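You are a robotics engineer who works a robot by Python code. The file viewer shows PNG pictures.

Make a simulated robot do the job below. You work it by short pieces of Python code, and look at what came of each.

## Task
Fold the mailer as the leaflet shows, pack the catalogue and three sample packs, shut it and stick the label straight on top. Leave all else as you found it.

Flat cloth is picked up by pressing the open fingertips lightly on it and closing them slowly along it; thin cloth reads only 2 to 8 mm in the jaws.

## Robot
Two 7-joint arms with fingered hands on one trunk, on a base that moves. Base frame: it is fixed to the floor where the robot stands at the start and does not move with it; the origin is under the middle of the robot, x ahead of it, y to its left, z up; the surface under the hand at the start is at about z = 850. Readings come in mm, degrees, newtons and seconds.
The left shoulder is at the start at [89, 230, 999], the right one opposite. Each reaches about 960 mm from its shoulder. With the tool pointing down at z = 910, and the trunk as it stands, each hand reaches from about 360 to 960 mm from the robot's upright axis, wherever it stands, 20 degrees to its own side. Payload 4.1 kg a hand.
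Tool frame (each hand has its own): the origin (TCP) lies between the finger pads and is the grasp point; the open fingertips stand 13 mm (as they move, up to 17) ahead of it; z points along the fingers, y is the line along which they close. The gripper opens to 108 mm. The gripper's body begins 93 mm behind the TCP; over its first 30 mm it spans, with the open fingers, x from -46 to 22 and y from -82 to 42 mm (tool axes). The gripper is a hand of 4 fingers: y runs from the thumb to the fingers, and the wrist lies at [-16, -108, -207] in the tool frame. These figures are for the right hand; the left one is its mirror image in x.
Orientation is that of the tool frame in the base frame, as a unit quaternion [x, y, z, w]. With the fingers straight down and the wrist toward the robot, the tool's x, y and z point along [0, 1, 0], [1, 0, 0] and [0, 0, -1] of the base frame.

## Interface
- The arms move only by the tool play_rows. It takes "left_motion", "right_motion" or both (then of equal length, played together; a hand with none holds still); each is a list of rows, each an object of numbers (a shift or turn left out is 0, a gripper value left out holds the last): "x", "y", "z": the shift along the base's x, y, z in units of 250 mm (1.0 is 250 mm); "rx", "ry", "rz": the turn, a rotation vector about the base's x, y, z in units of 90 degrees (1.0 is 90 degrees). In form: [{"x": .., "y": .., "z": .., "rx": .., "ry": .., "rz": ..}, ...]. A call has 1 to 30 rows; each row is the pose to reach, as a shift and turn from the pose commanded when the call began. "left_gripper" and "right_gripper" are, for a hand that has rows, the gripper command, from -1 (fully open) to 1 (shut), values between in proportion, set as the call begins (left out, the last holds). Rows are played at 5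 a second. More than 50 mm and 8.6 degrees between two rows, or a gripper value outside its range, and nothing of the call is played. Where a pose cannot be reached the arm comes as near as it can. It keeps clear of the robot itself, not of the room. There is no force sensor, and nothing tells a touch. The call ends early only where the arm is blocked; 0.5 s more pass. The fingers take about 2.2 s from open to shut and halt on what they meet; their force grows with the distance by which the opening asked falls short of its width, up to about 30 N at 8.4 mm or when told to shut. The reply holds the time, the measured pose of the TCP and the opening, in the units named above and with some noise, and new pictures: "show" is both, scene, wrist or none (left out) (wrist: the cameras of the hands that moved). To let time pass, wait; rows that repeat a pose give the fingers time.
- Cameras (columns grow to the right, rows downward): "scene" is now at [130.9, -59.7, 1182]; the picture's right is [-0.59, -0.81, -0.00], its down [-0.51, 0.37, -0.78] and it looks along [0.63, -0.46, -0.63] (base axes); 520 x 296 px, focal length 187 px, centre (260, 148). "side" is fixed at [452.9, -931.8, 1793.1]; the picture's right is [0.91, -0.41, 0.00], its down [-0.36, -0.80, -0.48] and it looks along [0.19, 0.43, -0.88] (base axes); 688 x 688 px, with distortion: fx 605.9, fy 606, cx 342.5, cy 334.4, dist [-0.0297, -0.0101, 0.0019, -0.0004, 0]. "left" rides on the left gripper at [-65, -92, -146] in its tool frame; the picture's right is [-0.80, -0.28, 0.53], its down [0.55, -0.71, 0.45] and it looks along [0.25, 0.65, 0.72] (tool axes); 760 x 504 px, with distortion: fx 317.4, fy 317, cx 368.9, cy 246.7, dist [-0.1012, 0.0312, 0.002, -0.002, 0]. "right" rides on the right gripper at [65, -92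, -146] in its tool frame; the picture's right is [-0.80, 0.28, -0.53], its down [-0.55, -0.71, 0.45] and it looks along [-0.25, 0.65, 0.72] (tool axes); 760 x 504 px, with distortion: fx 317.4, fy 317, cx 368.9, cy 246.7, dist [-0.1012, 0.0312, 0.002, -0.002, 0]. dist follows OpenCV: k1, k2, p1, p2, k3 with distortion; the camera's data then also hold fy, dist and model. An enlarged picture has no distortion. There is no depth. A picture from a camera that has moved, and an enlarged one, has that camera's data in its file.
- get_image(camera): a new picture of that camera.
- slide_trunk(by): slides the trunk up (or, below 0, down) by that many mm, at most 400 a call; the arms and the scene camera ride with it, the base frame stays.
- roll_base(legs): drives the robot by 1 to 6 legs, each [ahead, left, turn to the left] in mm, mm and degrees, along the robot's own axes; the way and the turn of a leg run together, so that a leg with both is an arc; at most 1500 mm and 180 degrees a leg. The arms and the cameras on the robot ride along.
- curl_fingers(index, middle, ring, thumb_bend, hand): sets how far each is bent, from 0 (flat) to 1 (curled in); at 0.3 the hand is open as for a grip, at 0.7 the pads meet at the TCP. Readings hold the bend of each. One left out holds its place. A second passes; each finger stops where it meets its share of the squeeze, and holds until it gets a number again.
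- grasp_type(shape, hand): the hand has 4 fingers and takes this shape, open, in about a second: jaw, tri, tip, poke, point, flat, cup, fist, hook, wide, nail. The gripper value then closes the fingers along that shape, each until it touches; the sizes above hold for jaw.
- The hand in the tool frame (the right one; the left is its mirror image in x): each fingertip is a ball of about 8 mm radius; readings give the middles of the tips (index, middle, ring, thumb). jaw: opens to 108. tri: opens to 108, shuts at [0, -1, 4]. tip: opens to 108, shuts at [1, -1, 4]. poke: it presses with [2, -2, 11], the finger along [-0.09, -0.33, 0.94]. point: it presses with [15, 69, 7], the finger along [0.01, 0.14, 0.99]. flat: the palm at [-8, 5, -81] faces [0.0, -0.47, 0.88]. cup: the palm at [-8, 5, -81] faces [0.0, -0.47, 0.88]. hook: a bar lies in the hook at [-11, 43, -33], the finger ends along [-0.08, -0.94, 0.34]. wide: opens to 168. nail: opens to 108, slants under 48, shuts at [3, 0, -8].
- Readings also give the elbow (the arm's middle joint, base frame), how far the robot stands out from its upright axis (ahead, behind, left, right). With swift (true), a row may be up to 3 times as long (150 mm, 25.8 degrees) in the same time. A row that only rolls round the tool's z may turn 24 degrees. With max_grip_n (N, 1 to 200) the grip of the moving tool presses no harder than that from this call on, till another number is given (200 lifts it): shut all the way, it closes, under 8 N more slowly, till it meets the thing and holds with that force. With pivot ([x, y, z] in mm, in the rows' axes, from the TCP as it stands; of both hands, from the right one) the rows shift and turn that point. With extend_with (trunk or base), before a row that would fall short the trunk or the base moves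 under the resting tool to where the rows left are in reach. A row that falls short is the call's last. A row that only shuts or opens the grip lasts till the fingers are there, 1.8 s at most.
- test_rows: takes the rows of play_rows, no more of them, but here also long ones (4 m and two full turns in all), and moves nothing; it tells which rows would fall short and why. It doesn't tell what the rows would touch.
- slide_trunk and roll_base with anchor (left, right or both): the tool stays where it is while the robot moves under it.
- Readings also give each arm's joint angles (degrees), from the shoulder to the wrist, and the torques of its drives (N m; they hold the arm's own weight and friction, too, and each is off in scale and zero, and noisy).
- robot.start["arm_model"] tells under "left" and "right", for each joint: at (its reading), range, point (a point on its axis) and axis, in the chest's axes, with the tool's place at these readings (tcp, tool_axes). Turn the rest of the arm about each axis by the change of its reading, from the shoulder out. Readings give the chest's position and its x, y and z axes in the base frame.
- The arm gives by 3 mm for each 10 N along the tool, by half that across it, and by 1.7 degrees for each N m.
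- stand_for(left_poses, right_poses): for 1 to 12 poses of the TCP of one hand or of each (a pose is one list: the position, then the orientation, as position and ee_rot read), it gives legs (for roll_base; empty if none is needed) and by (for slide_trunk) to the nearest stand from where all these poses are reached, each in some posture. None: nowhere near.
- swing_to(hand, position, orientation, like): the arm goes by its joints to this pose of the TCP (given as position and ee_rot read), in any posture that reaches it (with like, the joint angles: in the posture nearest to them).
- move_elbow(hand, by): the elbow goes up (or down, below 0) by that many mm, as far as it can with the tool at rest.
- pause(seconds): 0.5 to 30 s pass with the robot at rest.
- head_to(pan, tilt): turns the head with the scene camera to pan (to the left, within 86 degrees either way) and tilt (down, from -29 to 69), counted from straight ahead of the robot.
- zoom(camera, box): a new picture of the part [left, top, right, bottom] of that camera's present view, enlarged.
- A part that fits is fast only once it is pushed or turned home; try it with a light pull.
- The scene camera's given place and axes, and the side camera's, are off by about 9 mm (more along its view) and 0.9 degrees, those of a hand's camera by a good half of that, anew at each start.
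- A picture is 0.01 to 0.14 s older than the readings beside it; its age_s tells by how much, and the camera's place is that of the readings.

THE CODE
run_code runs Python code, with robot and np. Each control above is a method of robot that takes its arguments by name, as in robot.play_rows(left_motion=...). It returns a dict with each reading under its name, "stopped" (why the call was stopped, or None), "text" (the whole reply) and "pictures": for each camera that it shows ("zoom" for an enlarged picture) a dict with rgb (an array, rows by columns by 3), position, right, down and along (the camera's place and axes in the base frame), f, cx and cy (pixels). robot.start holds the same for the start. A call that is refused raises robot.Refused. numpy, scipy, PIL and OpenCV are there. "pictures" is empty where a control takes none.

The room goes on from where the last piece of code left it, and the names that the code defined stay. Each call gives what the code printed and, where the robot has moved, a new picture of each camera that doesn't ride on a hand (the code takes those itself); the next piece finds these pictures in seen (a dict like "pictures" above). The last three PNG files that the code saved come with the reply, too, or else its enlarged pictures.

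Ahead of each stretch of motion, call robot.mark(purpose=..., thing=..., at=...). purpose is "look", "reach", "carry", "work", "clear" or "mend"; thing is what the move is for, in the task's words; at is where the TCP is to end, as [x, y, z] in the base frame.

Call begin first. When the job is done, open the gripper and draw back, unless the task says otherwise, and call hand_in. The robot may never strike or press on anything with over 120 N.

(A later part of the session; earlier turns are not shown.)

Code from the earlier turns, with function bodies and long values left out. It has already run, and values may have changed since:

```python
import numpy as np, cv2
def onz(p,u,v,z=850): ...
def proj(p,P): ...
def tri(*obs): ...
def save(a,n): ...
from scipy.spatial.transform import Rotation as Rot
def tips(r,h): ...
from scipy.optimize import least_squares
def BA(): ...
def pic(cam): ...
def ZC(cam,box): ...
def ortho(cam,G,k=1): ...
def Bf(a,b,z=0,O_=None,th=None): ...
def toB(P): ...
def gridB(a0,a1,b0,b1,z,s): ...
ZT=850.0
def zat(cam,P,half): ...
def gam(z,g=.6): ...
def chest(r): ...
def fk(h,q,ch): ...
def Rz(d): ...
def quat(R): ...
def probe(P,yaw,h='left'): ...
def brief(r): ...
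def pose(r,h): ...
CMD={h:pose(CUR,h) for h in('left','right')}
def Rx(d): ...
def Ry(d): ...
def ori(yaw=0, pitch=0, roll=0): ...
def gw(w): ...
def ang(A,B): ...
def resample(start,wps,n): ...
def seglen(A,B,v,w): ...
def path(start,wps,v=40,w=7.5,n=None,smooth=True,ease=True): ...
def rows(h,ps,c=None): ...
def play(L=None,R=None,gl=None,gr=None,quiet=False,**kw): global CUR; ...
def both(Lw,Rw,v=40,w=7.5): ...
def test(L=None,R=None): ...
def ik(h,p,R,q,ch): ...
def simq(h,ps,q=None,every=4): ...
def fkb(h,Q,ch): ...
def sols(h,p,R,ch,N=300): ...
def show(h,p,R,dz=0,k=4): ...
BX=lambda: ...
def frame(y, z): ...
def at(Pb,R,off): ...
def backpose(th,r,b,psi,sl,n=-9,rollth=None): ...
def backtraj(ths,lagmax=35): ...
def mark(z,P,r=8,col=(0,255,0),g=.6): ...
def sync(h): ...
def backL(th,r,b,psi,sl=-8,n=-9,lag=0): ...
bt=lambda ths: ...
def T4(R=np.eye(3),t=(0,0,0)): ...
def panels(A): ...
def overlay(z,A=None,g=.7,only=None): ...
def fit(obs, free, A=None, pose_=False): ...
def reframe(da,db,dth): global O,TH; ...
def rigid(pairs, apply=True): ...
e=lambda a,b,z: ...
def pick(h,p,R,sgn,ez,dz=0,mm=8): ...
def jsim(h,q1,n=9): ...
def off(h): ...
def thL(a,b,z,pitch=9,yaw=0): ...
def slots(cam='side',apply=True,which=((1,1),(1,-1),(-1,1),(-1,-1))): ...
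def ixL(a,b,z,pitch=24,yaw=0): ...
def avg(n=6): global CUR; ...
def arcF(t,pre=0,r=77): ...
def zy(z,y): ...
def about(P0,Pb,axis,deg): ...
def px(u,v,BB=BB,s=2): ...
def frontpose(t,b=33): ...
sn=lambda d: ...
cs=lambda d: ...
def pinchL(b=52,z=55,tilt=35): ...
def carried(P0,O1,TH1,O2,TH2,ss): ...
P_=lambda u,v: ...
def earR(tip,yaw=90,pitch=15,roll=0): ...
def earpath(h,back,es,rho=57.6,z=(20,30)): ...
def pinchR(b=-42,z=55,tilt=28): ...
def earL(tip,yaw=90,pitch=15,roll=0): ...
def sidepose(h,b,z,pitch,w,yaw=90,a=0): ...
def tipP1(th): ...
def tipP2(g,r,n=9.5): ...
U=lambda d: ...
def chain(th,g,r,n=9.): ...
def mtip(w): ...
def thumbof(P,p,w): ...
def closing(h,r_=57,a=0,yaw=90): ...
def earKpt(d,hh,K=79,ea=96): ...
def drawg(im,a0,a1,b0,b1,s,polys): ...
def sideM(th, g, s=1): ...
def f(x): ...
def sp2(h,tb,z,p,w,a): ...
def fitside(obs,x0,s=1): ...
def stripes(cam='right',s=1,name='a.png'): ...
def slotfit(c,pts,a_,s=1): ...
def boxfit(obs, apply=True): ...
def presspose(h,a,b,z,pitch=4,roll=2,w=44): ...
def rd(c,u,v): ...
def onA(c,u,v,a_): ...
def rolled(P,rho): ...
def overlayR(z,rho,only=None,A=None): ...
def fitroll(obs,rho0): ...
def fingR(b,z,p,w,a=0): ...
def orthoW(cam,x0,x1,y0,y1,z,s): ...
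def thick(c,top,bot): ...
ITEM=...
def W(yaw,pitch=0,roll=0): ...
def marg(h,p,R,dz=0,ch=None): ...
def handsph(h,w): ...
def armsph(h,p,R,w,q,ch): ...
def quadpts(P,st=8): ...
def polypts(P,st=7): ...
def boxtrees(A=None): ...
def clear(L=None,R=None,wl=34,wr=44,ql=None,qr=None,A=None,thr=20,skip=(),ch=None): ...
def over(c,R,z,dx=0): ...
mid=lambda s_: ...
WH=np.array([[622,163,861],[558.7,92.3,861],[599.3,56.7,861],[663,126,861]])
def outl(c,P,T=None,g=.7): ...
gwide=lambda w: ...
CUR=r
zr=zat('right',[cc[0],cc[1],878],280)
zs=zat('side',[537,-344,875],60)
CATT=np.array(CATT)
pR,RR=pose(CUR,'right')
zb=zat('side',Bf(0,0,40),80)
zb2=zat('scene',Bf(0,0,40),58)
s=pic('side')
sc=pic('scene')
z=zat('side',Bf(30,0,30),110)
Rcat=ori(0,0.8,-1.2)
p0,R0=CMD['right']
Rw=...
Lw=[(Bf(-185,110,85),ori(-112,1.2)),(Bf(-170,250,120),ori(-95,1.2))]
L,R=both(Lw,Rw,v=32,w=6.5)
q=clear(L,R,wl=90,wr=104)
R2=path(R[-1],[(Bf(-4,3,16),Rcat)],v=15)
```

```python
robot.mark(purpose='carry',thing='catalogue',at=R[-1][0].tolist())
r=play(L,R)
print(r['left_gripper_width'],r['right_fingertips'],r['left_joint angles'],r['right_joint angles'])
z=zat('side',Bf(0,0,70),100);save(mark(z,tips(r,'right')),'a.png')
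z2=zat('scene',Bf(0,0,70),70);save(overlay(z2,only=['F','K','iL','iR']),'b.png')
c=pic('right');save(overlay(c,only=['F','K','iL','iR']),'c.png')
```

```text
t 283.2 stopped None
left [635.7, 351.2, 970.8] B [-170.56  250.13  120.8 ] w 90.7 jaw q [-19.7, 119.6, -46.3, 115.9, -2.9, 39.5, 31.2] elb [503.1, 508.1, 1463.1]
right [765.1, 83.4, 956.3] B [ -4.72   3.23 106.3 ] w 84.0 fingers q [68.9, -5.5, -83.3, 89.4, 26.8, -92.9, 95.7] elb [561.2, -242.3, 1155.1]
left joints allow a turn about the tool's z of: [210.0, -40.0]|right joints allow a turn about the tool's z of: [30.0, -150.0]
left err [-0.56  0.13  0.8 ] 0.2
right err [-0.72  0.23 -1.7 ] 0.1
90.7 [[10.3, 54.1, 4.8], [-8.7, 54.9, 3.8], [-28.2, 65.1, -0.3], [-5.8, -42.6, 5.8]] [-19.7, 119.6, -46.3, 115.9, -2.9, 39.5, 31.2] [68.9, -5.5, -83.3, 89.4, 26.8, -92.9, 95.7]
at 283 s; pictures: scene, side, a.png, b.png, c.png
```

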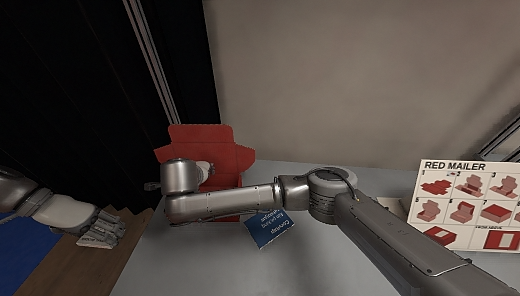

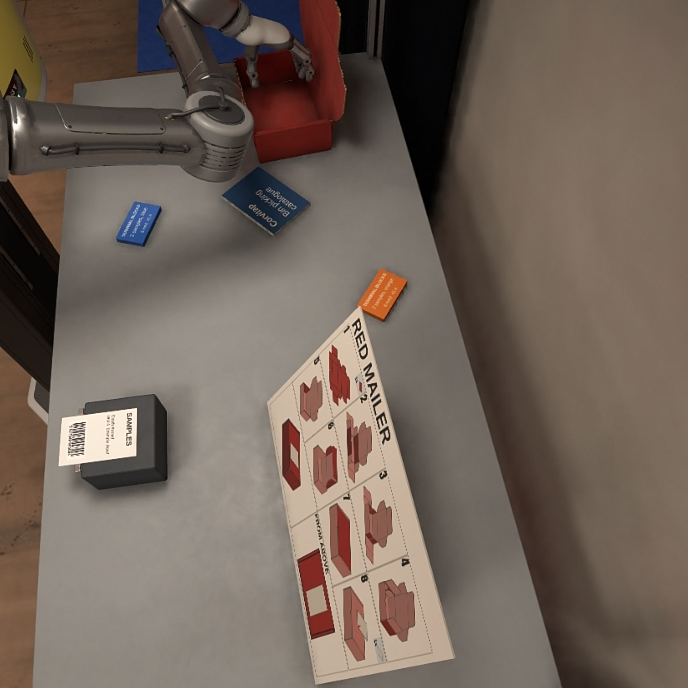

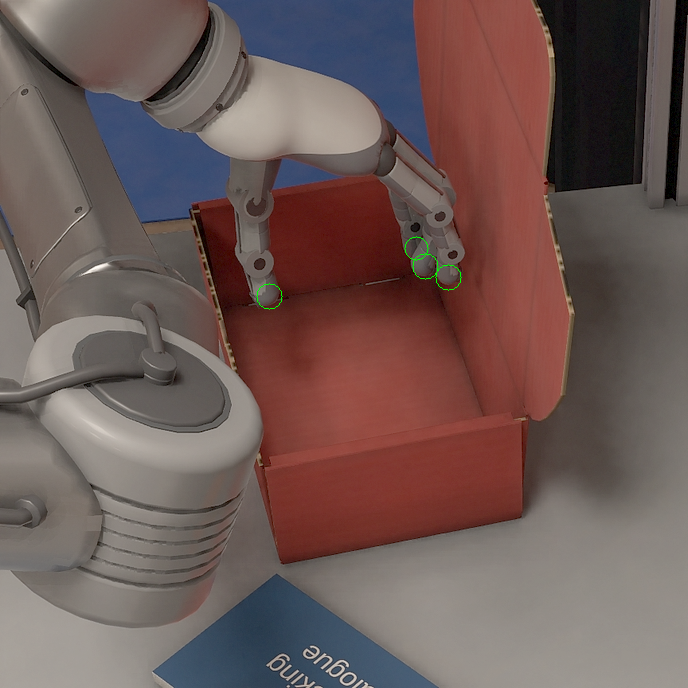

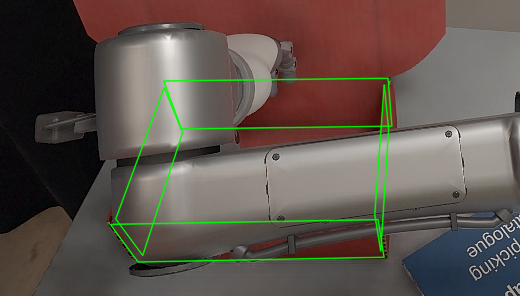

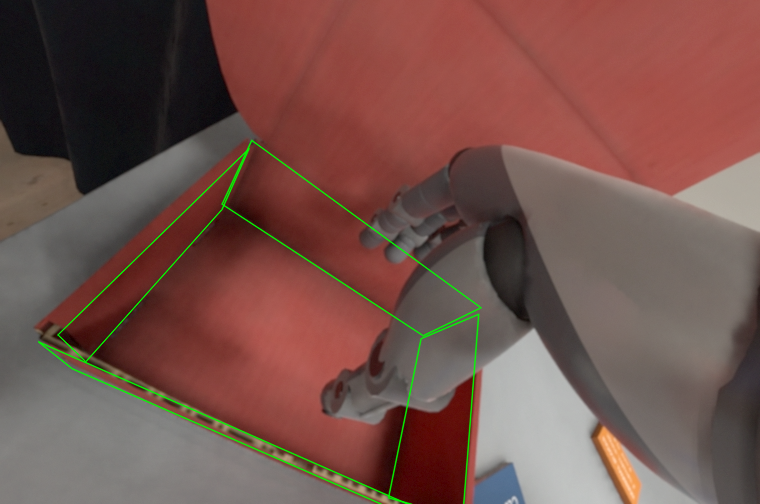

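```python
zc=zat('side',[650,-130,858],70);save(gam(zc,.8),'a.png')
pl,Rl=pose(CUR,'left')
zl=zat('scene',pl,45);save(mark(zl,tips(CUR,'left')),'b.png')
cl=zat('left',pl,190);
box=lambda zt:np.array([[8-27.5,-46.5,zt],[8+27.5,-46.5,zt],[8+27.5,46.5,zt],[8-27.5,46.5,zt]])@Rl.T+pl
save(outl(cl,box(3.3),tips(CUR,'left')),'c.png')
print(CUR['left_fingertips'],CUR['left_bend'],CUR['right_bend'])
```

```text
[[-9.1, 52.1, 4.9], [9.9, 52.6, 4.4], [28.6, 50.2, 0.9], [6.2, -52.0, 2.9]] [0.37, 0.36, 0.39, 0.37] [0.35, 0.36, 0.28, 0.36]
at 283 s; pictures: a.png, b.png, c.png
```

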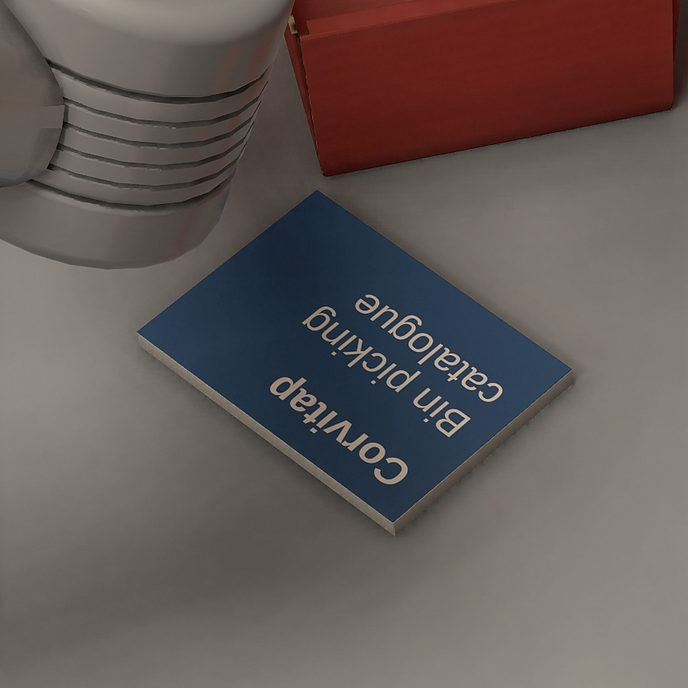

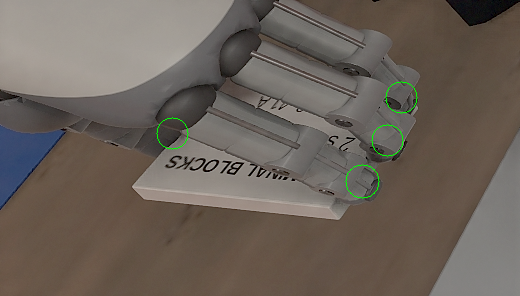

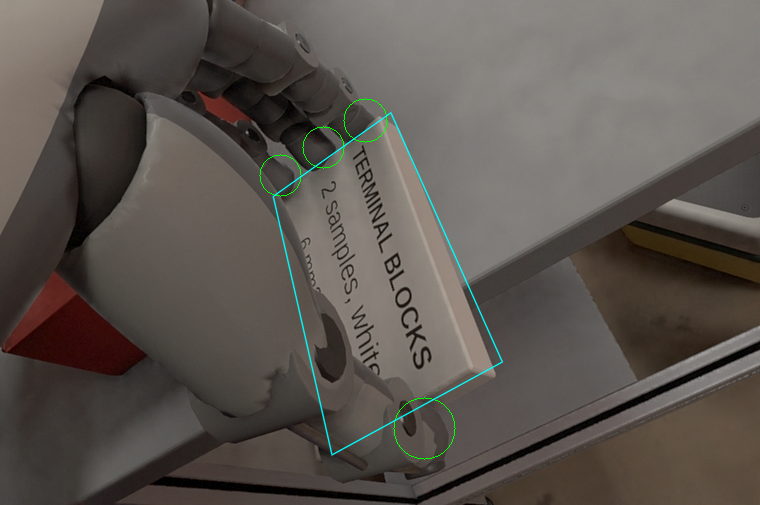

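```python
CT=np.array([onz(zc,u,v,858.4) for u,v in[(318,190),(572,368),(393,524),(137,333)]]);print(CT,CT.mean(0),[np.linalg.norm(CT[i]-CT[(i+1)%4]) for i in range(4)])
print(np.degrees(np.arctan2(*(CT[1]-CT[0]+CT[2]-CT[3])[[1,0]])),toB(CT))
c2=zat('left',pl+Rl@np.array([-15,-40,8]),70);save(gam(c2,.6),'a.png')
c3=zat('left',pl+Rl@np.array([-15,45,8]),70);save(gam(c3,.6),'b.png')
z3=zat('scene',pl+Rl@np.array([30,0,8]),30);save(gam(z3,.6),'c.png')
```

```text
[[ 669.33  -42.77  858.4 ]
 [ 730.78 -176.16  858.4 ]
 [ 635.22 -221.01  858.4 ]
 [ 573.77  -86.69  858.4 ]] [ 652.28 -131.66  858.4 ] [np.float64(146.85771465096894), np.float64(105.56583553408522), np.float64(147.71008535620152), np.float64(105.16898775422192)]
-65.34112551190825 [[ -81.75 -135.17    8.4 ]
 [  -2.12 -258.57    8.4 ]
 [ -90.41 -316.44    8.4 ]
 [-170.17 -192.11    8.4 ]]
at 283 s; pictures: a.png, b.png, c.png
```

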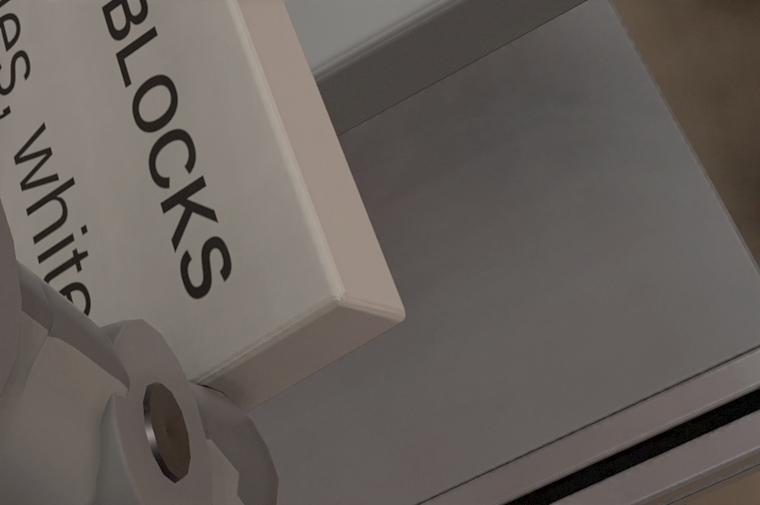

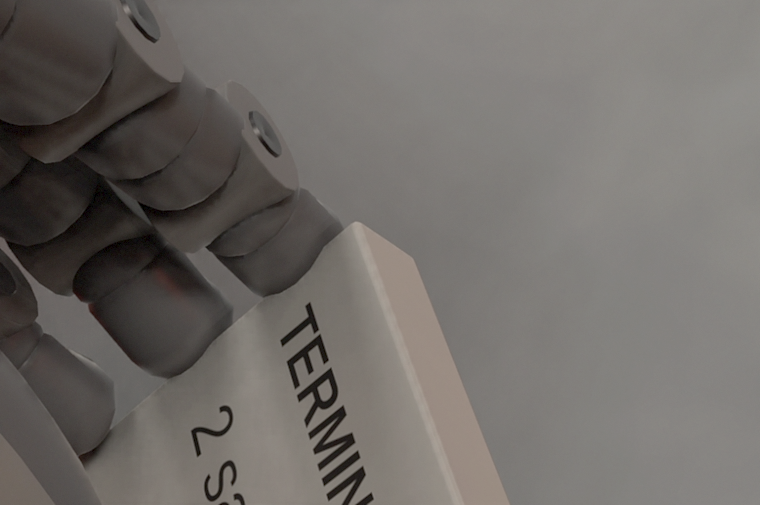

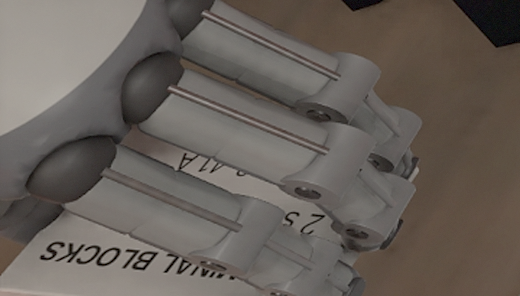

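```python
for ob in [((c2,341,296),(zl,132,187)),((c3,356,222),(zl,337,207)),((c2,405,320),(zl,142,201)),((c3,412,258),(zl,337,220))]:
    X,res=tri(*ob);print(np.round((X-pl)@Rl,1),res)
# single-camera fit with known size
def f(x):
    Q=Rot.from_rotvec(np.radians(x[3:6])).as_matrix();P=np.array([[-27.5,-46.7,0],[-27.5,46.7,0],[-27.5,-46.7,11],[-27.5,46.7,11]])@Q.T+x[:3]
    P=P@Rl.T+pl
    return np.r_[proj(c2,P[0])-[341,296],proj(c3,P[1])-[356,222],proj(c2,P[2])-[405,320],proj(c3,P[3])-[412,258]]
s=least_squares(f,[8,0,3,0,0,0]);print(s.x,s.fun)
for P in[(np.array([403,-86.5,ZT+22]),W(25)),(np.array([403,-86.5,ZT+22]),W(-37)),(np.array([403,-86.5,ZT+22]),W(58)),(np.array([652,-131,ZT+13]),W(24.7)),(np.array([767.6,-427.8,ZT+22]),W(24.7))]:
    print(marg('right',*P,ch=chest(CUR)))
```

```text
[-17.1 -47.1  -3.8] [3.0, 3.0]
[-17.9  47.6   3.7] [2.7, 2.7]
[-18.9 -48.1   7. ] [3.5, 3.5]
[-20.5  44.8  12. ] [3.1, 3.1]
[12.06 -0.64  0.93  3.82 -6.77  0.76] [-0.28  1.11  0.01 -1.65  0.27 -1.21  0.03  1.77]
m  0 q[103, -23, -130, 141, -160, 92, -20] el[567, -94, 1291] | m  2 q[-54, -13, -52, 142, -16, -74, -40] el[-1, -25, 1056]
m  8 q[84, -13, -116, 125, -124, 106, 2] el[577, -176, 1212] | m 19 q[-42, -2, -68, 124, -66, -80, 56] el[-10, -107, 1009]
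m  3 q[39, 40, -82, 140, -154, 64, -152] el[360, -522, 1078] | m  3 q[74, 25, -142, 140, -22, -62, 96] el[533, -444, 1208]
m 16 q[59, 36, -80, 111, -147, 57, -125] el[470, -499, 1163] | m 25 q[77, 33, -120, 119, 5, -50, 102] el[523, -476, 1248]
m 32 q[72, 55, -109, 77, -49, 12, 139] el[424, -576, 1278] | m 49 q[29, 34, -29, 95, 50, -65, -9] el[336, -496, 1039]
at 283 s; pictures: none, as the robot has not moved
```

```python
import linecache
ks=[k for k in linecache.cache if 'curl_fingers' in ''.join(linecache.cache[k][2] if len(linecache.cache[k])>2 else [])]
print(ks[-6:])
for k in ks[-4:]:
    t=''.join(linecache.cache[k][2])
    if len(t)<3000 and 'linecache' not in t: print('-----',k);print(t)
lz=ZC('scene',[400,150,520,260]);save(gam(lz,.9),'a.png')
ls=ZC('side',[255,300,455,500]);save(np.rot90(gam(ls,.9),1).copy(),'b.png')
ls2=ZC('side',[270,490,470,688]);save(np.rot90(gam(ls2,.9),1).copy(),'c.png')
```

```text
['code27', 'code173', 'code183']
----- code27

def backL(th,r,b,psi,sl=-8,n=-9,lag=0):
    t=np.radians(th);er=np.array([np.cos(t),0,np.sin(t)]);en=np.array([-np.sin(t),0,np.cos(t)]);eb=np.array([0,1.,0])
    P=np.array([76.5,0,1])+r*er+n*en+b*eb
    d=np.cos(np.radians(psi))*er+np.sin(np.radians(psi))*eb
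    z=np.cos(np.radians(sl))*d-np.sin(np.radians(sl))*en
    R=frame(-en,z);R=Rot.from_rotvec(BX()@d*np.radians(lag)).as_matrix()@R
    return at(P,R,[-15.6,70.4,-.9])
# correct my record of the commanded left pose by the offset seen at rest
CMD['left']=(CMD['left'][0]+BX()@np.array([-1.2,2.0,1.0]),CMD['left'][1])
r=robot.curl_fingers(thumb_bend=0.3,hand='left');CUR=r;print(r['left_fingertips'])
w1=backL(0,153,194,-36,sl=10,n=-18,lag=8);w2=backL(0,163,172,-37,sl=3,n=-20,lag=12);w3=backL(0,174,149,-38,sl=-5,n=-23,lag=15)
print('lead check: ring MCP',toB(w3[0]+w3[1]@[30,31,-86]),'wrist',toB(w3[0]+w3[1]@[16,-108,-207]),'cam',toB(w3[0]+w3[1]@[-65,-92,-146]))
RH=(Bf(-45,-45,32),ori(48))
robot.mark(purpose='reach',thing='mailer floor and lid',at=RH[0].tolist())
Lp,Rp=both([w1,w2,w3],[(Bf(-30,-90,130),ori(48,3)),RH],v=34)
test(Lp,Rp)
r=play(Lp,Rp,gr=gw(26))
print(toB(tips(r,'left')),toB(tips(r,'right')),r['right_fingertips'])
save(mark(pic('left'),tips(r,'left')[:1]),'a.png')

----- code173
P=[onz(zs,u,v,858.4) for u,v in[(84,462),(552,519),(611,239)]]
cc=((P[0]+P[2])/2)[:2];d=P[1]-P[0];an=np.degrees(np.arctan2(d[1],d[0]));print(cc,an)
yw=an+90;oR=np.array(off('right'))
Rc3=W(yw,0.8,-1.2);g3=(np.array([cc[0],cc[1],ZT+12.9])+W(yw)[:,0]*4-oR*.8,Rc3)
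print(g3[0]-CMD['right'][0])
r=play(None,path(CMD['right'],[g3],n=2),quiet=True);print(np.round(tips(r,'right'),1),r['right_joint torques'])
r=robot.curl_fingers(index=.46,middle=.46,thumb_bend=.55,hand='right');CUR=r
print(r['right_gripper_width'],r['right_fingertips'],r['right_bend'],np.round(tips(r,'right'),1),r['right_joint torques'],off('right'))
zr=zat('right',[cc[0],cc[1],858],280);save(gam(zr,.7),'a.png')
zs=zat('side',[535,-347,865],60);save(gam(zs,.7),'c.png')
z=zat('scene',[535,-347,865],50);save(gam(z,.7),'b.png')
at 283 s; pictures: a.png, b.png, c.png
```

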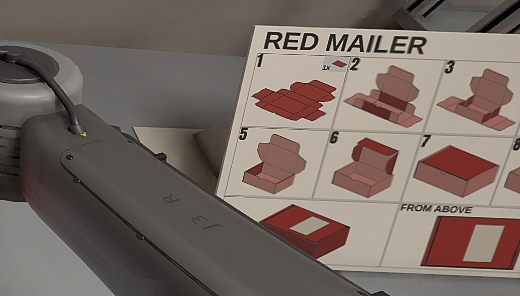

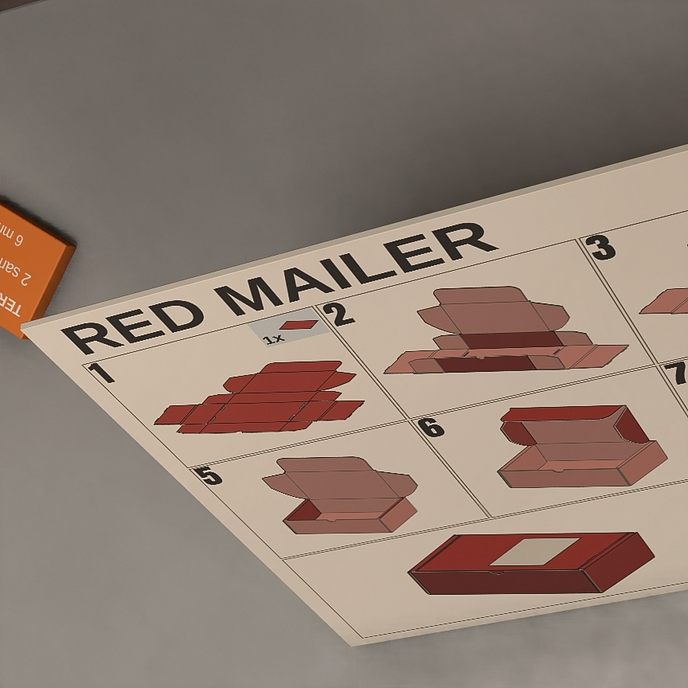

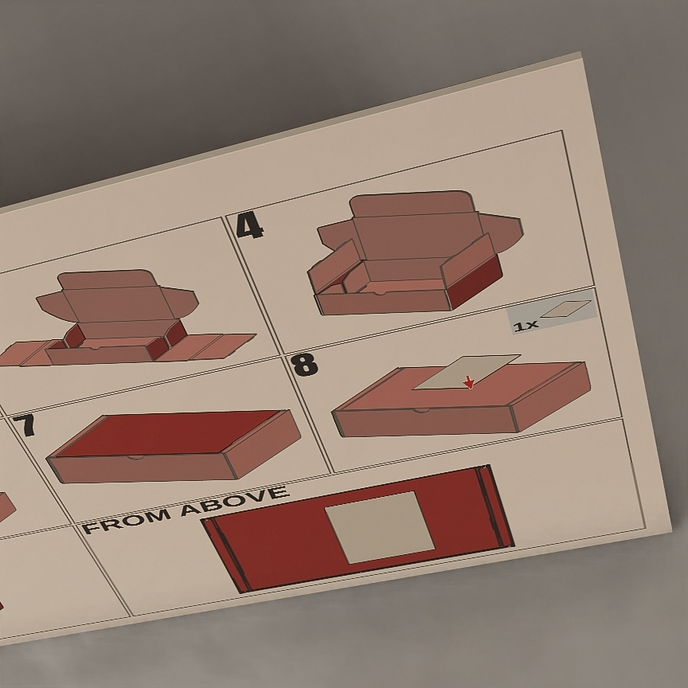

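```python
ch=chest(CUR)
for a_,b_ in[(-185,-30),(-185,-60),(-200,-90),(-175,0)]:
    for yw in(0,20):
        print(a_,b_,yw,np.round(Bf(a_,b_)),'R',marg('right',Bf(a_,b_,20),ori(yw),ch=ch))
    print('   L',marg('left',Bf(a_,b_,14),ori(-95),ch=ch))
```

```text
-185 -30 0 [582.  76. 850.] R m 15 q[80, -8, -97, 99, -142, 92, -61] el[583, -211, 1210] | m 17 q[74, -5, -110, 112, 29, -97, 133] el[570, -239, 1168]
-185 -30 20 [582.  76. 850.] R m 16 q[92, -6, -104, 103, -142, 73, -65] el[596, -203, 1277] | m 24 q[62, 2, -106, 114, 14, -89, 104] el[536, -296, 1109]
   L m 23 q[-1, 55, -25, 121, -105, 64, 128] el[479, 477, 1069] | m 14 q[67, 73, -130, 130, -19, -11, 62] el[681, 420, 1297]
-185 -60 0 [578.  46. 850.] R m 18 q[80, -4, -98, 104, -143, 92, -60] el[586, -236, 1214] | m 19 q[82, -3, -116, 117, 32, -92, 142] el[587, -242, 1217]
-185 -60 20 [578.  46. 850.] R m 19 q[91, -3, -105, 108, -144, 74, -64] el[599, -229, 1277] | m 25 q[62, 6, -107, 118, 13, -89, 104] el[533, -325, 1111]
   L m 22 q[1, 49, -26, 121, -110, 68, 132] el[484, 450, 1042] | m 13 q[71, 66, -133, 128, -27, -13, 75] el[707, 381, 1296]
-200 -90 0 [559.  19. 850.] R m 19 q[80, -1, -100, 110, -144, 94, -57] el[586, -256, 1212] | m 21 q[84, -2, -120, 123, 31, -92, 147] el[590, -254, 1228]
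-200 -90 20 [559.  19. 850.] R m 19 q[96, -3, -110, 113, -145, 73, -55] el[601, -218, 1304] | m 21 q[51, 11, -103, 122, 5, -93, 94] el[484, -357, 1061]
   L m 20 q[1, 44, -27, 123, -116, 71, 136] el[479, 426, 1018] | m 11 q[73, 60, -135, 130, -27, -19, 79] el[725, 344, 1287]
-175 0 0 [596. 104. 850.] R m 11 q[83, -12, -97, 92, -140, 88, -62] el[581, -183, 1221] | m 15 q[66, -8, -105, 106, 25, -99, 123] el[548, -228, 1127]
-175 0 20 [596. 104. 850.] R m 17 q[79, -5, -95, 99, -147, 79, -80] el[584, -229, 1207] | m 21 q[56, -2, -100, 108, 12, -90, 95] el[514, -273, 1075]
   L m 25 q[-3, 58, -24, 119, -100, 62, 123] el[474, 495, 1089] | m 18 q[67, 77, -129, 123, -43, -1, 85] el[667, 437, 1310]
at 283 s; pictures: none, as the robot has not moved
```

```python
cc=CT.mean(0)[:2];yw=-65.34+90
Rc=W(yw,0.8,-1.2);gC=(np.array([cc[0],cc[1],ZT+11.8])+W(yw)[:,0]*3,Rc)
RS=Bf(-190,-45)[:2];RWl=ori(-90,0.5);gWd=over(RS,RWl,14.5,-10)
Rw=[(Bf(-22,-70,122),ori(10,.8,-1.2)),(Bf(-75,-200,100),ori(28,.8,-1.2)),(gC[0]+[0,0,28],Rc)]
Lw=[(Bf(-182,150,105),ori(-93,1)),(Bf(-195,0,65),ori(-90,1)),(gWd[0]+[0,0,14],RWl)]
L,R=both(Lw,Rw,v=30,w=6.5);print(len(L))
q=clear(L,R,wl=90,wr=114);test(L,R)
print(np.round([toB(p) for p,_ in L])[:6])
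```

```text
13
0 r11-lid 17
12 l0-table 17
q {'left': [15, 69, -50, 127, -109, 43, 149], 'right': [55, 36, -93, 124, 13, -64, 71]}
every row is in reach
left fingertips at the last pose, as now bent (base frame): [[548.0, 13.0, 874.0], [567.0, 9.0, 875.0], [585.0, 10.0, 878.0], [578.0, 115.0, 875.0]]
right fingertips at the last pose, as now bent (base frame): [[696.0, -97.0, 885.0], [704.0, -114.0, 886.0], [722.0, -126.0, 892.0], [613.0, -151.0, 884.0]]
[[-173.  231.  118.]
 [-175.  210.  115.]
 [-178.  186.  111.]
 [-181.  162.  107.]
 [-183.  136.  102.]
 [-186.  108.   97.]]
at 283 s; pictures: scene, side
```

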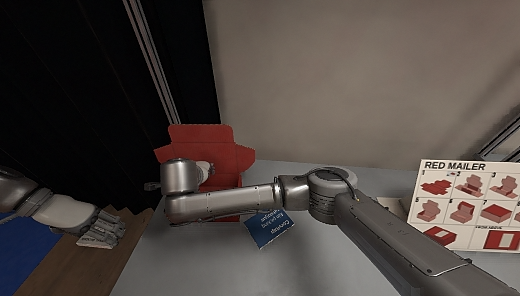

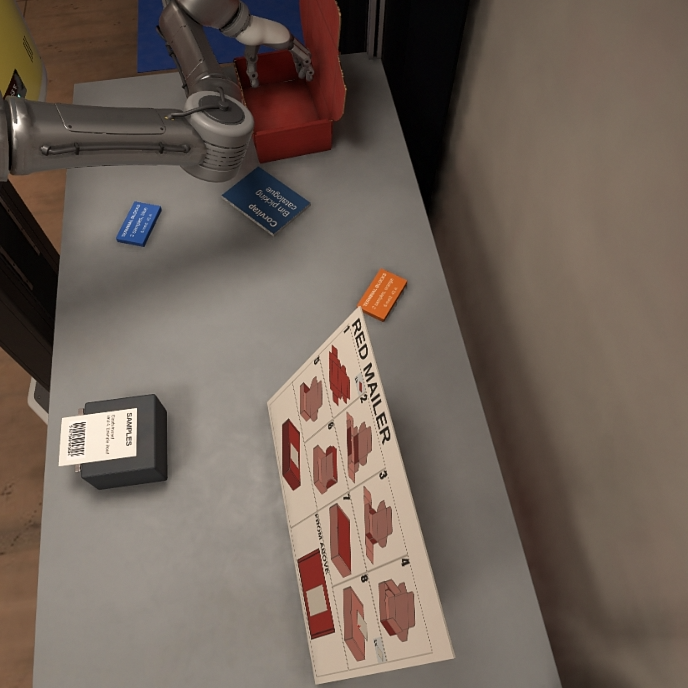

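```python
robot.mark(purpose='mend',thing='catalogue',at=gC[0].tolist())
L2=L+[(gWd[0]+[0,0,d],RWl) for d in(5,1)]
r=play(L2,R,gr=gwide(115))
print(r['left_fingertips'],r['right_fingertips'],np.round(tips(r,'right'),1),np.round(tips(r,'left'),1))
zr=zat('right',[cc[0],cc[1],858],280);save(outl(zr,CT,tips(r,'right')),'a.png')
zl=zat('left',pose(r,'left')[0],190);save(gam(zl,.7),'b.png')
zs=zat('side',[610,-50,865],110);save(mark(zs,np.r_[tips(r,'right'),tips(r,'left')]),'c.png')
```

```text
t 286.7 stopped None
left [562.4, 61.8, 866.3] B [-202.35  -46.71   16.3 ] w 90.7 jaw q [14.0, 69.4, -51.2, 125.5, -108.1, 40.2, 146.3] elb [551.4, 487.9, 1157.9]
right [650.7, -128.4, 889.1] B [ -88.13 -222.57   39.1 ] w 114.0 wide q [57.3, 35.8, -95.7, 124.2, 12.8, -64.4, 74.4] elb [454.4, -507.0, 1144.5]
left joints allow a turn about the tool's z of: [280.0, -70.0]|right joints allow a turn about the tool's z of: [60.0, -200.0]
left err [-2.35 -1.71  0.8 ] 0.7
right err [-0.39  0.48 -0.7 ] 0.4
[[-9.1, 52.1, 4.9], [9.9, 52.6, 4.4], [28.6, 50.2, 0.9], [6.2, -52.0, 2.9]] [[9.2, 65.0, 1.8], [-9.2, 66.3, 1.5], [-27.7, 66.2, -1.8], [-8.0, -65.3, -0.1]] [[ 706.2  -93.3  888. ]
 [ 714.9 -109.5  888.7]
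 [ 722.4 -126.3  892.5]
 [ 594.5 -162.6  888.5]] [[545.9  11.5 862.4]
 [564.6   8.2 863. ]
 [583.5   8.  866.4]
 [576.  112.3 862.4]]
at 287 s; pictures: scene, side, a.png, b.png, c.png
```

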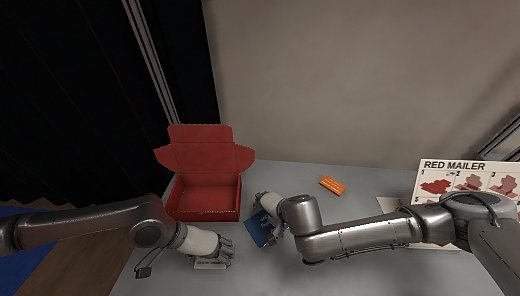

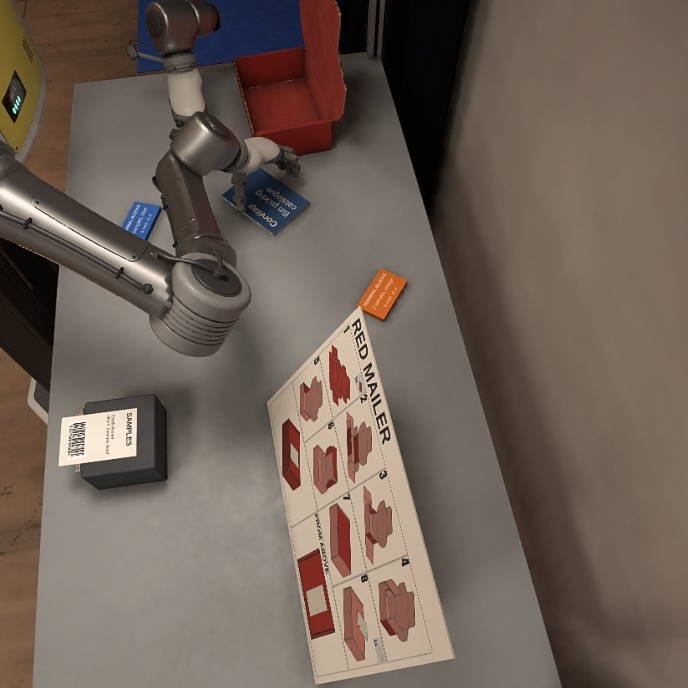

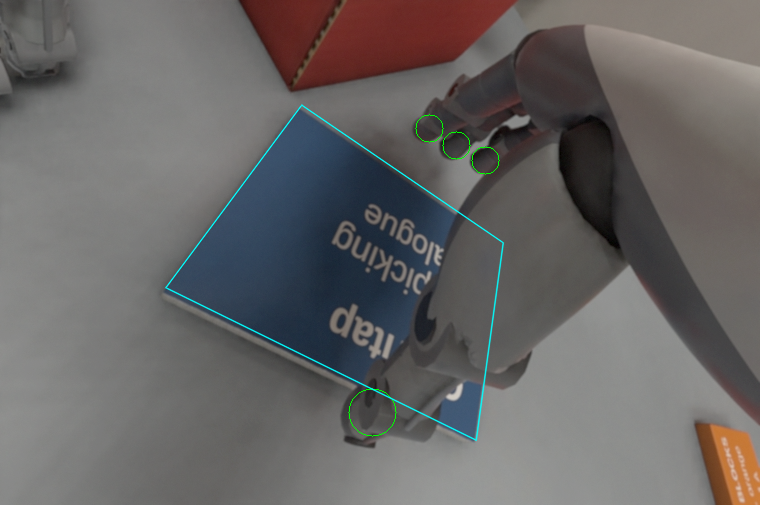

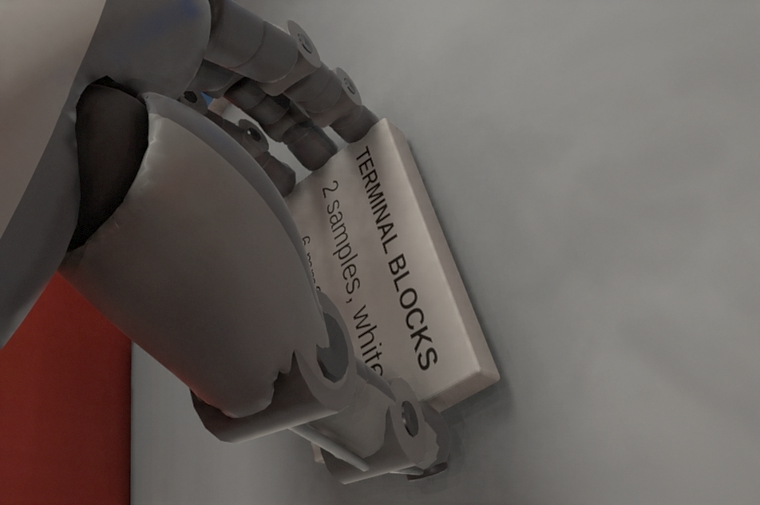

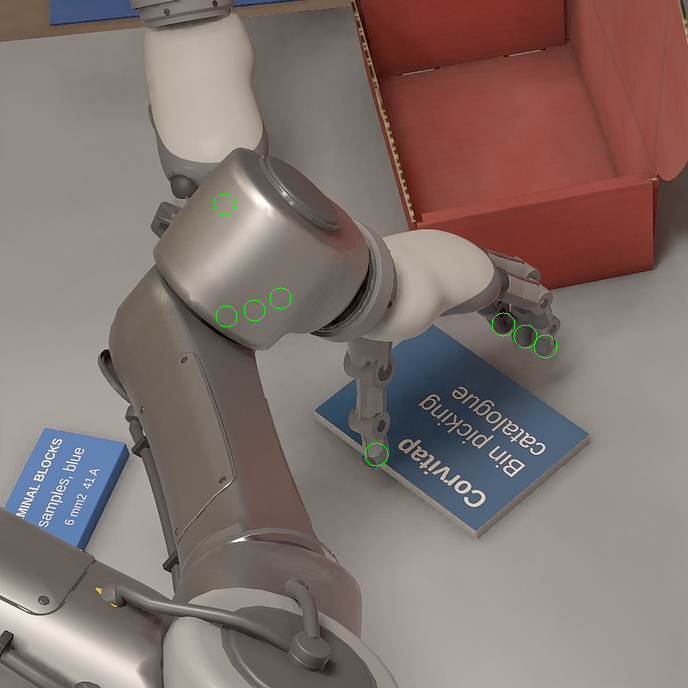

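```python
Rr=ori(20,0.8,-1.2)
park=(Bf(-205,150,105),ori(-90,0.5))
Lp=[(gWd[0]+[0,0,-1],RWl)]*2+path((gWd[0]+[0,0,-1],RWl),[(gWd[0]+[0,0,30],RWl),(Bf(-203,20,90),RWl),park],v=34)
gC2=(gC[0]-1.0*W(yw)[:,1]+[0,0,0.2],Rc)
Rp=path(CMD['right'],[gC2],n=5)
clear([park],[(np.r_[RS,ZT+25],Rr),(Bf(-100,-20,120),ori(8)),(Bf(-3,0,100),ori(0)),(Bf(-3,0,20),ori(0))],wl=104,wr=104,thr=5)
robot.mark(purpose='mend',thing='catalogue',at=gC2[0].tolist())
r=play(Lp,Rp,gl=gw(106),quiet=True);print(np.round(tips(r,'right'),1),r['right_joint torques'])
zr=zat('right',[cc[0],cc[1],858],280);save(outl(zr,CT,tips(r,'right')),'a.png')
zw=zat('scene',np.r_[RS,861],40);save(gam(zw,.7),'b.png')
zs=zat('side',[650,-130,865],60);save(mark(zs,np.r_[tips(r,'right')]),'c.png')
```

```text
3 r16-F 0
q {'left': [-9, 113, -52, 130, -21, 20, 54], 'right': [56, -8, -84, 79, 15, -85, 90]}
left err [-1.51 -0.74 -2.3 ] 0.4
right err [-0.15  0.94 -0.4 ] 0.4
[[ 705.6  -93.3  860.5]
 [ 714.3 -109.5  861.2]
 [ 721.8 -126.3  865. ]
 [ 593.9 -162.6  861. ]] [18.99, 3.78, 4.81, 6.6, -1.54, 0.02, 0.47]
at 289 s; pictures: scene, side, a.png, b.png, c.png
```

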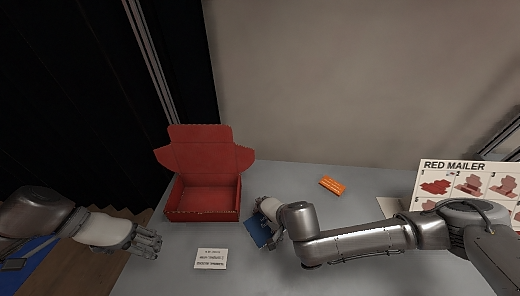

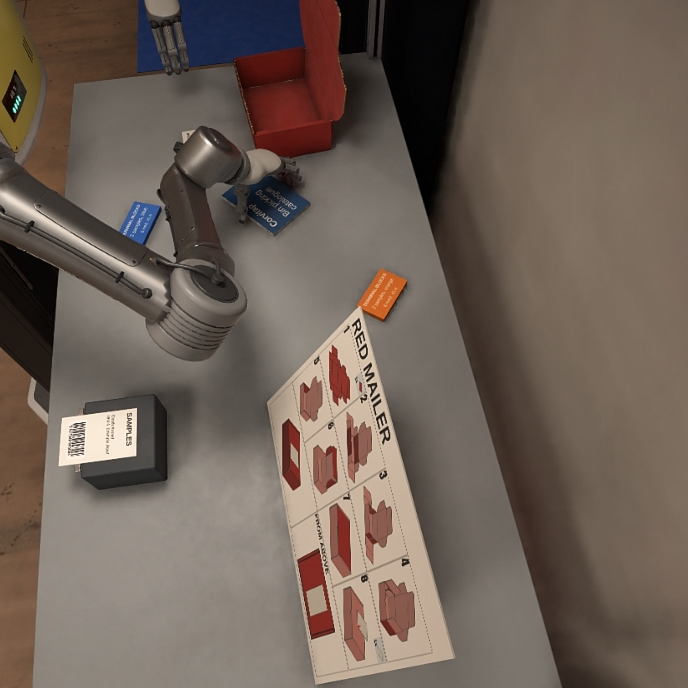

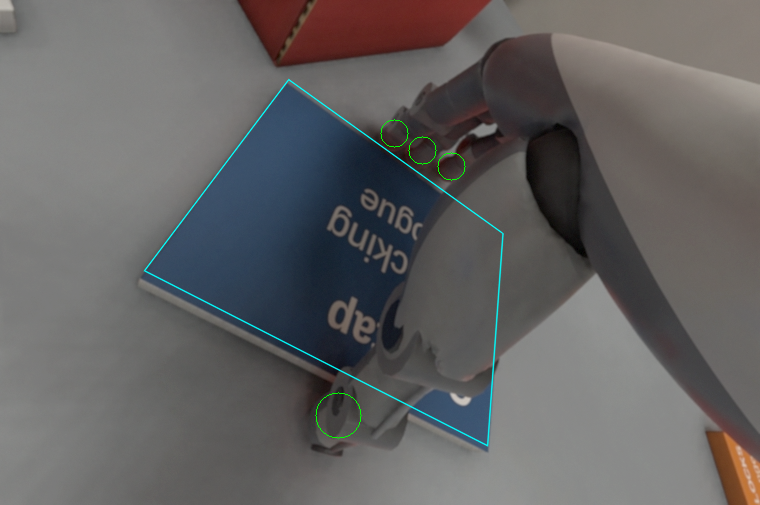

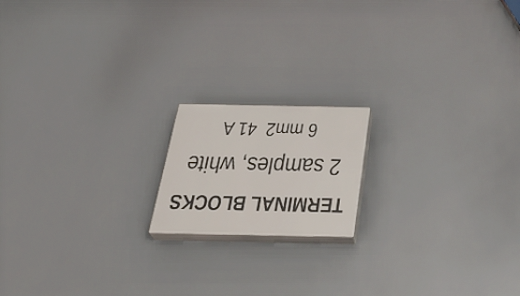

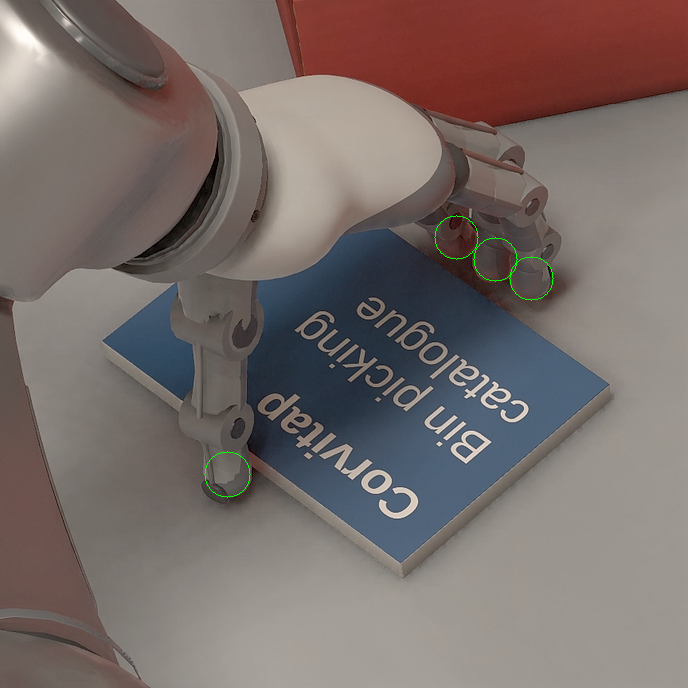

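```python
WH=np.array([onz(zw,u,v,861) for u,v in[(179,104),(370,107),(354,237),(149,233)]]);wc=WH.mean(0)[:2];print(toB(WH),wc,RS)
r=robot.curl_fingers(index=.46,middle=.46,thumb_bend=.55,hand='right');CUR=r
print(r['right_gripper_width'],r['right_fingertips'],r['right_bend'],np.round(tips(r,'right'),1),r['right_joint torques'],off('right'))
gR=(np.r_[wc,ZT+12+11.5]+Rr[:,0]*3,Rr)
robot.mark(purpose='mend',thing='catalogue',at=gR[0].tolist())
up=[(gC2[0]+[0,0,d],Rc) for d in(2,6,12)]
Rp=up+path(up[-1],[(gC2[0]+e(-1,0.15,0)*25+[0,0,20],Rc),(Bf(-165,-150,33),ori(25,.8,-1.2)),(gR[0]+[0,0,8],Rr)],v=30)+[(gR[0]+[0,0,2],Rr),gR]
print(len(Rp))
r=play(None,Rp,quiet=True);print(r['right_gripper_width'],r['right_fingertips'],np.round(tips(r,'right'),1),r['right_joint torques'])
pR,RR=pose(r,'right')
CATt=lambda zt,x=-3,y=0:np.array([[x+74,y+52.5,zt],[x-74,y+52.5,zt],[x-74,y-52.5,zt],[x+74,y-52.5,zt]])
zr=zat('right',pR,280);save(outl(zr,CATt(4)@RR.T+pR,tips(r,'right')),'a.png')
z=zat('scene',pR,55);save(outl(z,CATt(4)@RR.T+pR),'b.png')
zl=zat('left',pR,150);save(outl(zl,CATt(4)@RR.T+pR),'c.png')
```

```text
[[-166.99    1.66   11.  ]
 [-170.51  -92.98   11.  ]
 [-226.28  -91.08   11.  ]
 [-222.45    3.62   11.  ]] [568.42  62.98] [574.87  61.75]
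103.2 [[9.7, 60.5, 3.4], [-9.7, 61.0, 3.0], [-27.7, 66.2, -1.8], [-6.9, -56.0, 2.3]] [0.3, 0.31, 0.28, 0.34] [[ 701.8  -94.5  859.6]
 [ 710.2 -111.9  860.5]
 [ 722.3 -126.1  865.8]
 [ 602.5 -157.6  859.5]] [17.74, 4.61, 3.96, 5.93, -1.44, 0.12, 0.55] [0.49 1.15 0.4 ]
14
right err [-0.68  3.32  1.86] 0.1
103.1 [[9.7, 60.5, 3.4], [-9.7, 61.0, 3.0], [-27.7, 66.2, -1.8], [-6.9, -56.0, 2.3]] [[624.8  91.2 872.5]
 [629.3  72.4 873.3]
 [638.1  55.9 878.6]
 [514.3  50.9 872.4]] [12.73, -2.73, 2.54, 6.37, -1.0, -0.44, 0.38]
at 294 s; pictures: scene, side, a.png, b.png, c.png
```

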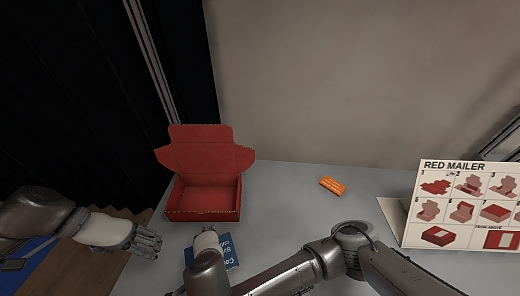

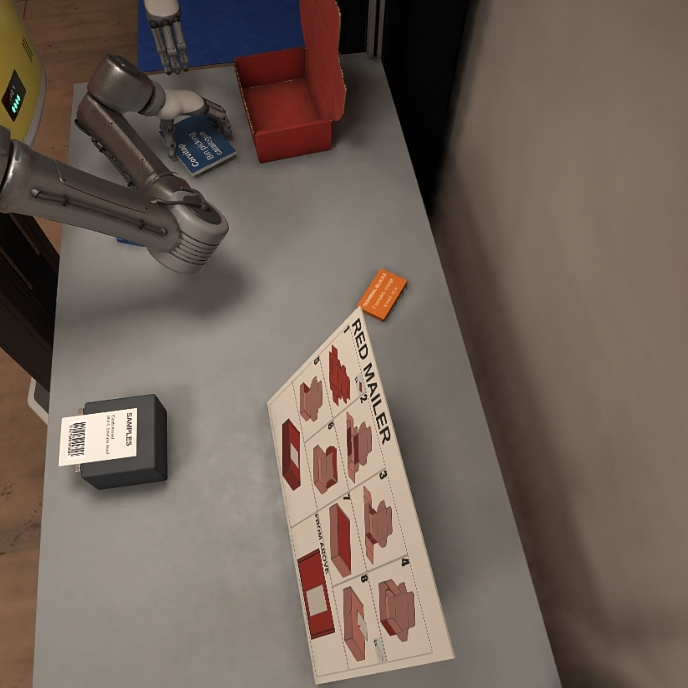

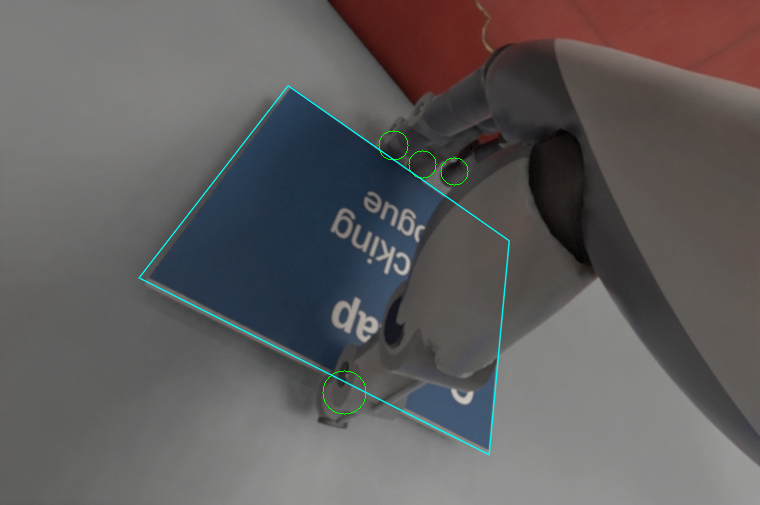

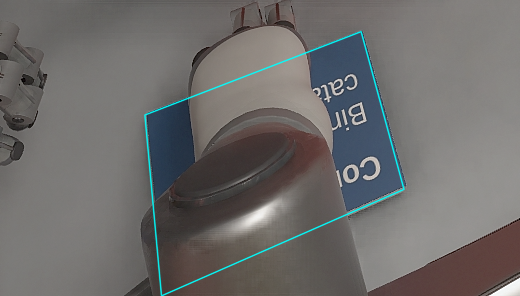

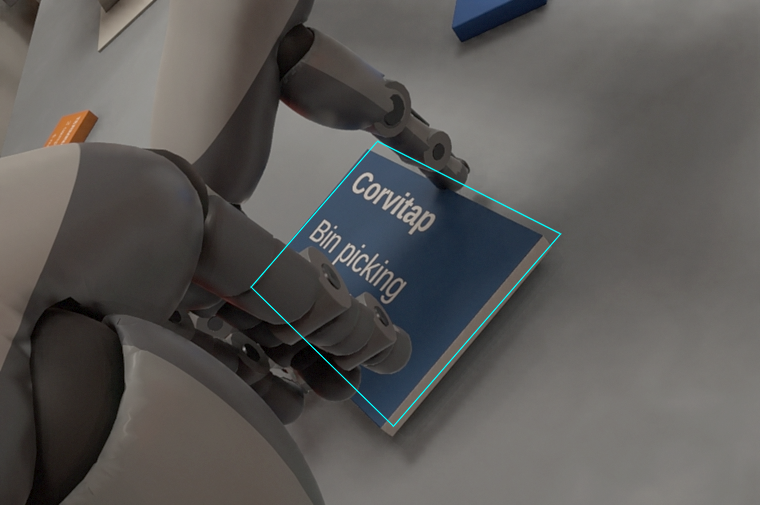

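```python
r=play(None,[(gR[0]+[0,0,-2.0],Rr)],quiet=True)
Rr2=ori(20,0.6,1.5);g4=(gR[0]+[0,0,-7.6]+Rr[:,0]*2+Rr[:,1]*1,Rr2)
r=play(None,[(gR[0]+[0,0,-2.0],Rr)]*2+[(gR[0]+[0,0,-4.5]+Rr[:,1]*1,Rr2),g4],gr=gwide(114),quiet=True)
print(r['right_fingertips'],np.round(tips(r,'right'),1))
pR,RR=pose(r,'right')
zr=zat('right',pR,280);save(mark(zr,tips(r,'right')),'a.png')
zs=zat('side',pR,50);save(mark(zs,tips(r,'right')),'b.png')
zl=zat('left',pR,130);save(mark(zl,tips(r,'right')),'c.png')
```

```text
right err [0.65 3.21 1.96] 0.1
right err [ 1.31  3.04 -1.71] 0.0
[[8.4, 65.3, 2.0], [-9.8, 64.6, 2.7], [-27.7, 64.4, -1.2], [-7.6, -64.3, 1.0]] [[632.3  92.7 863. ]
 [635.3  74.7 861.8]
 [638.8  57.1 865.2]
 [508.8  50.2 862.3]]
at 296 s; pictures: scene, side, a.png, b.png, c.png
```

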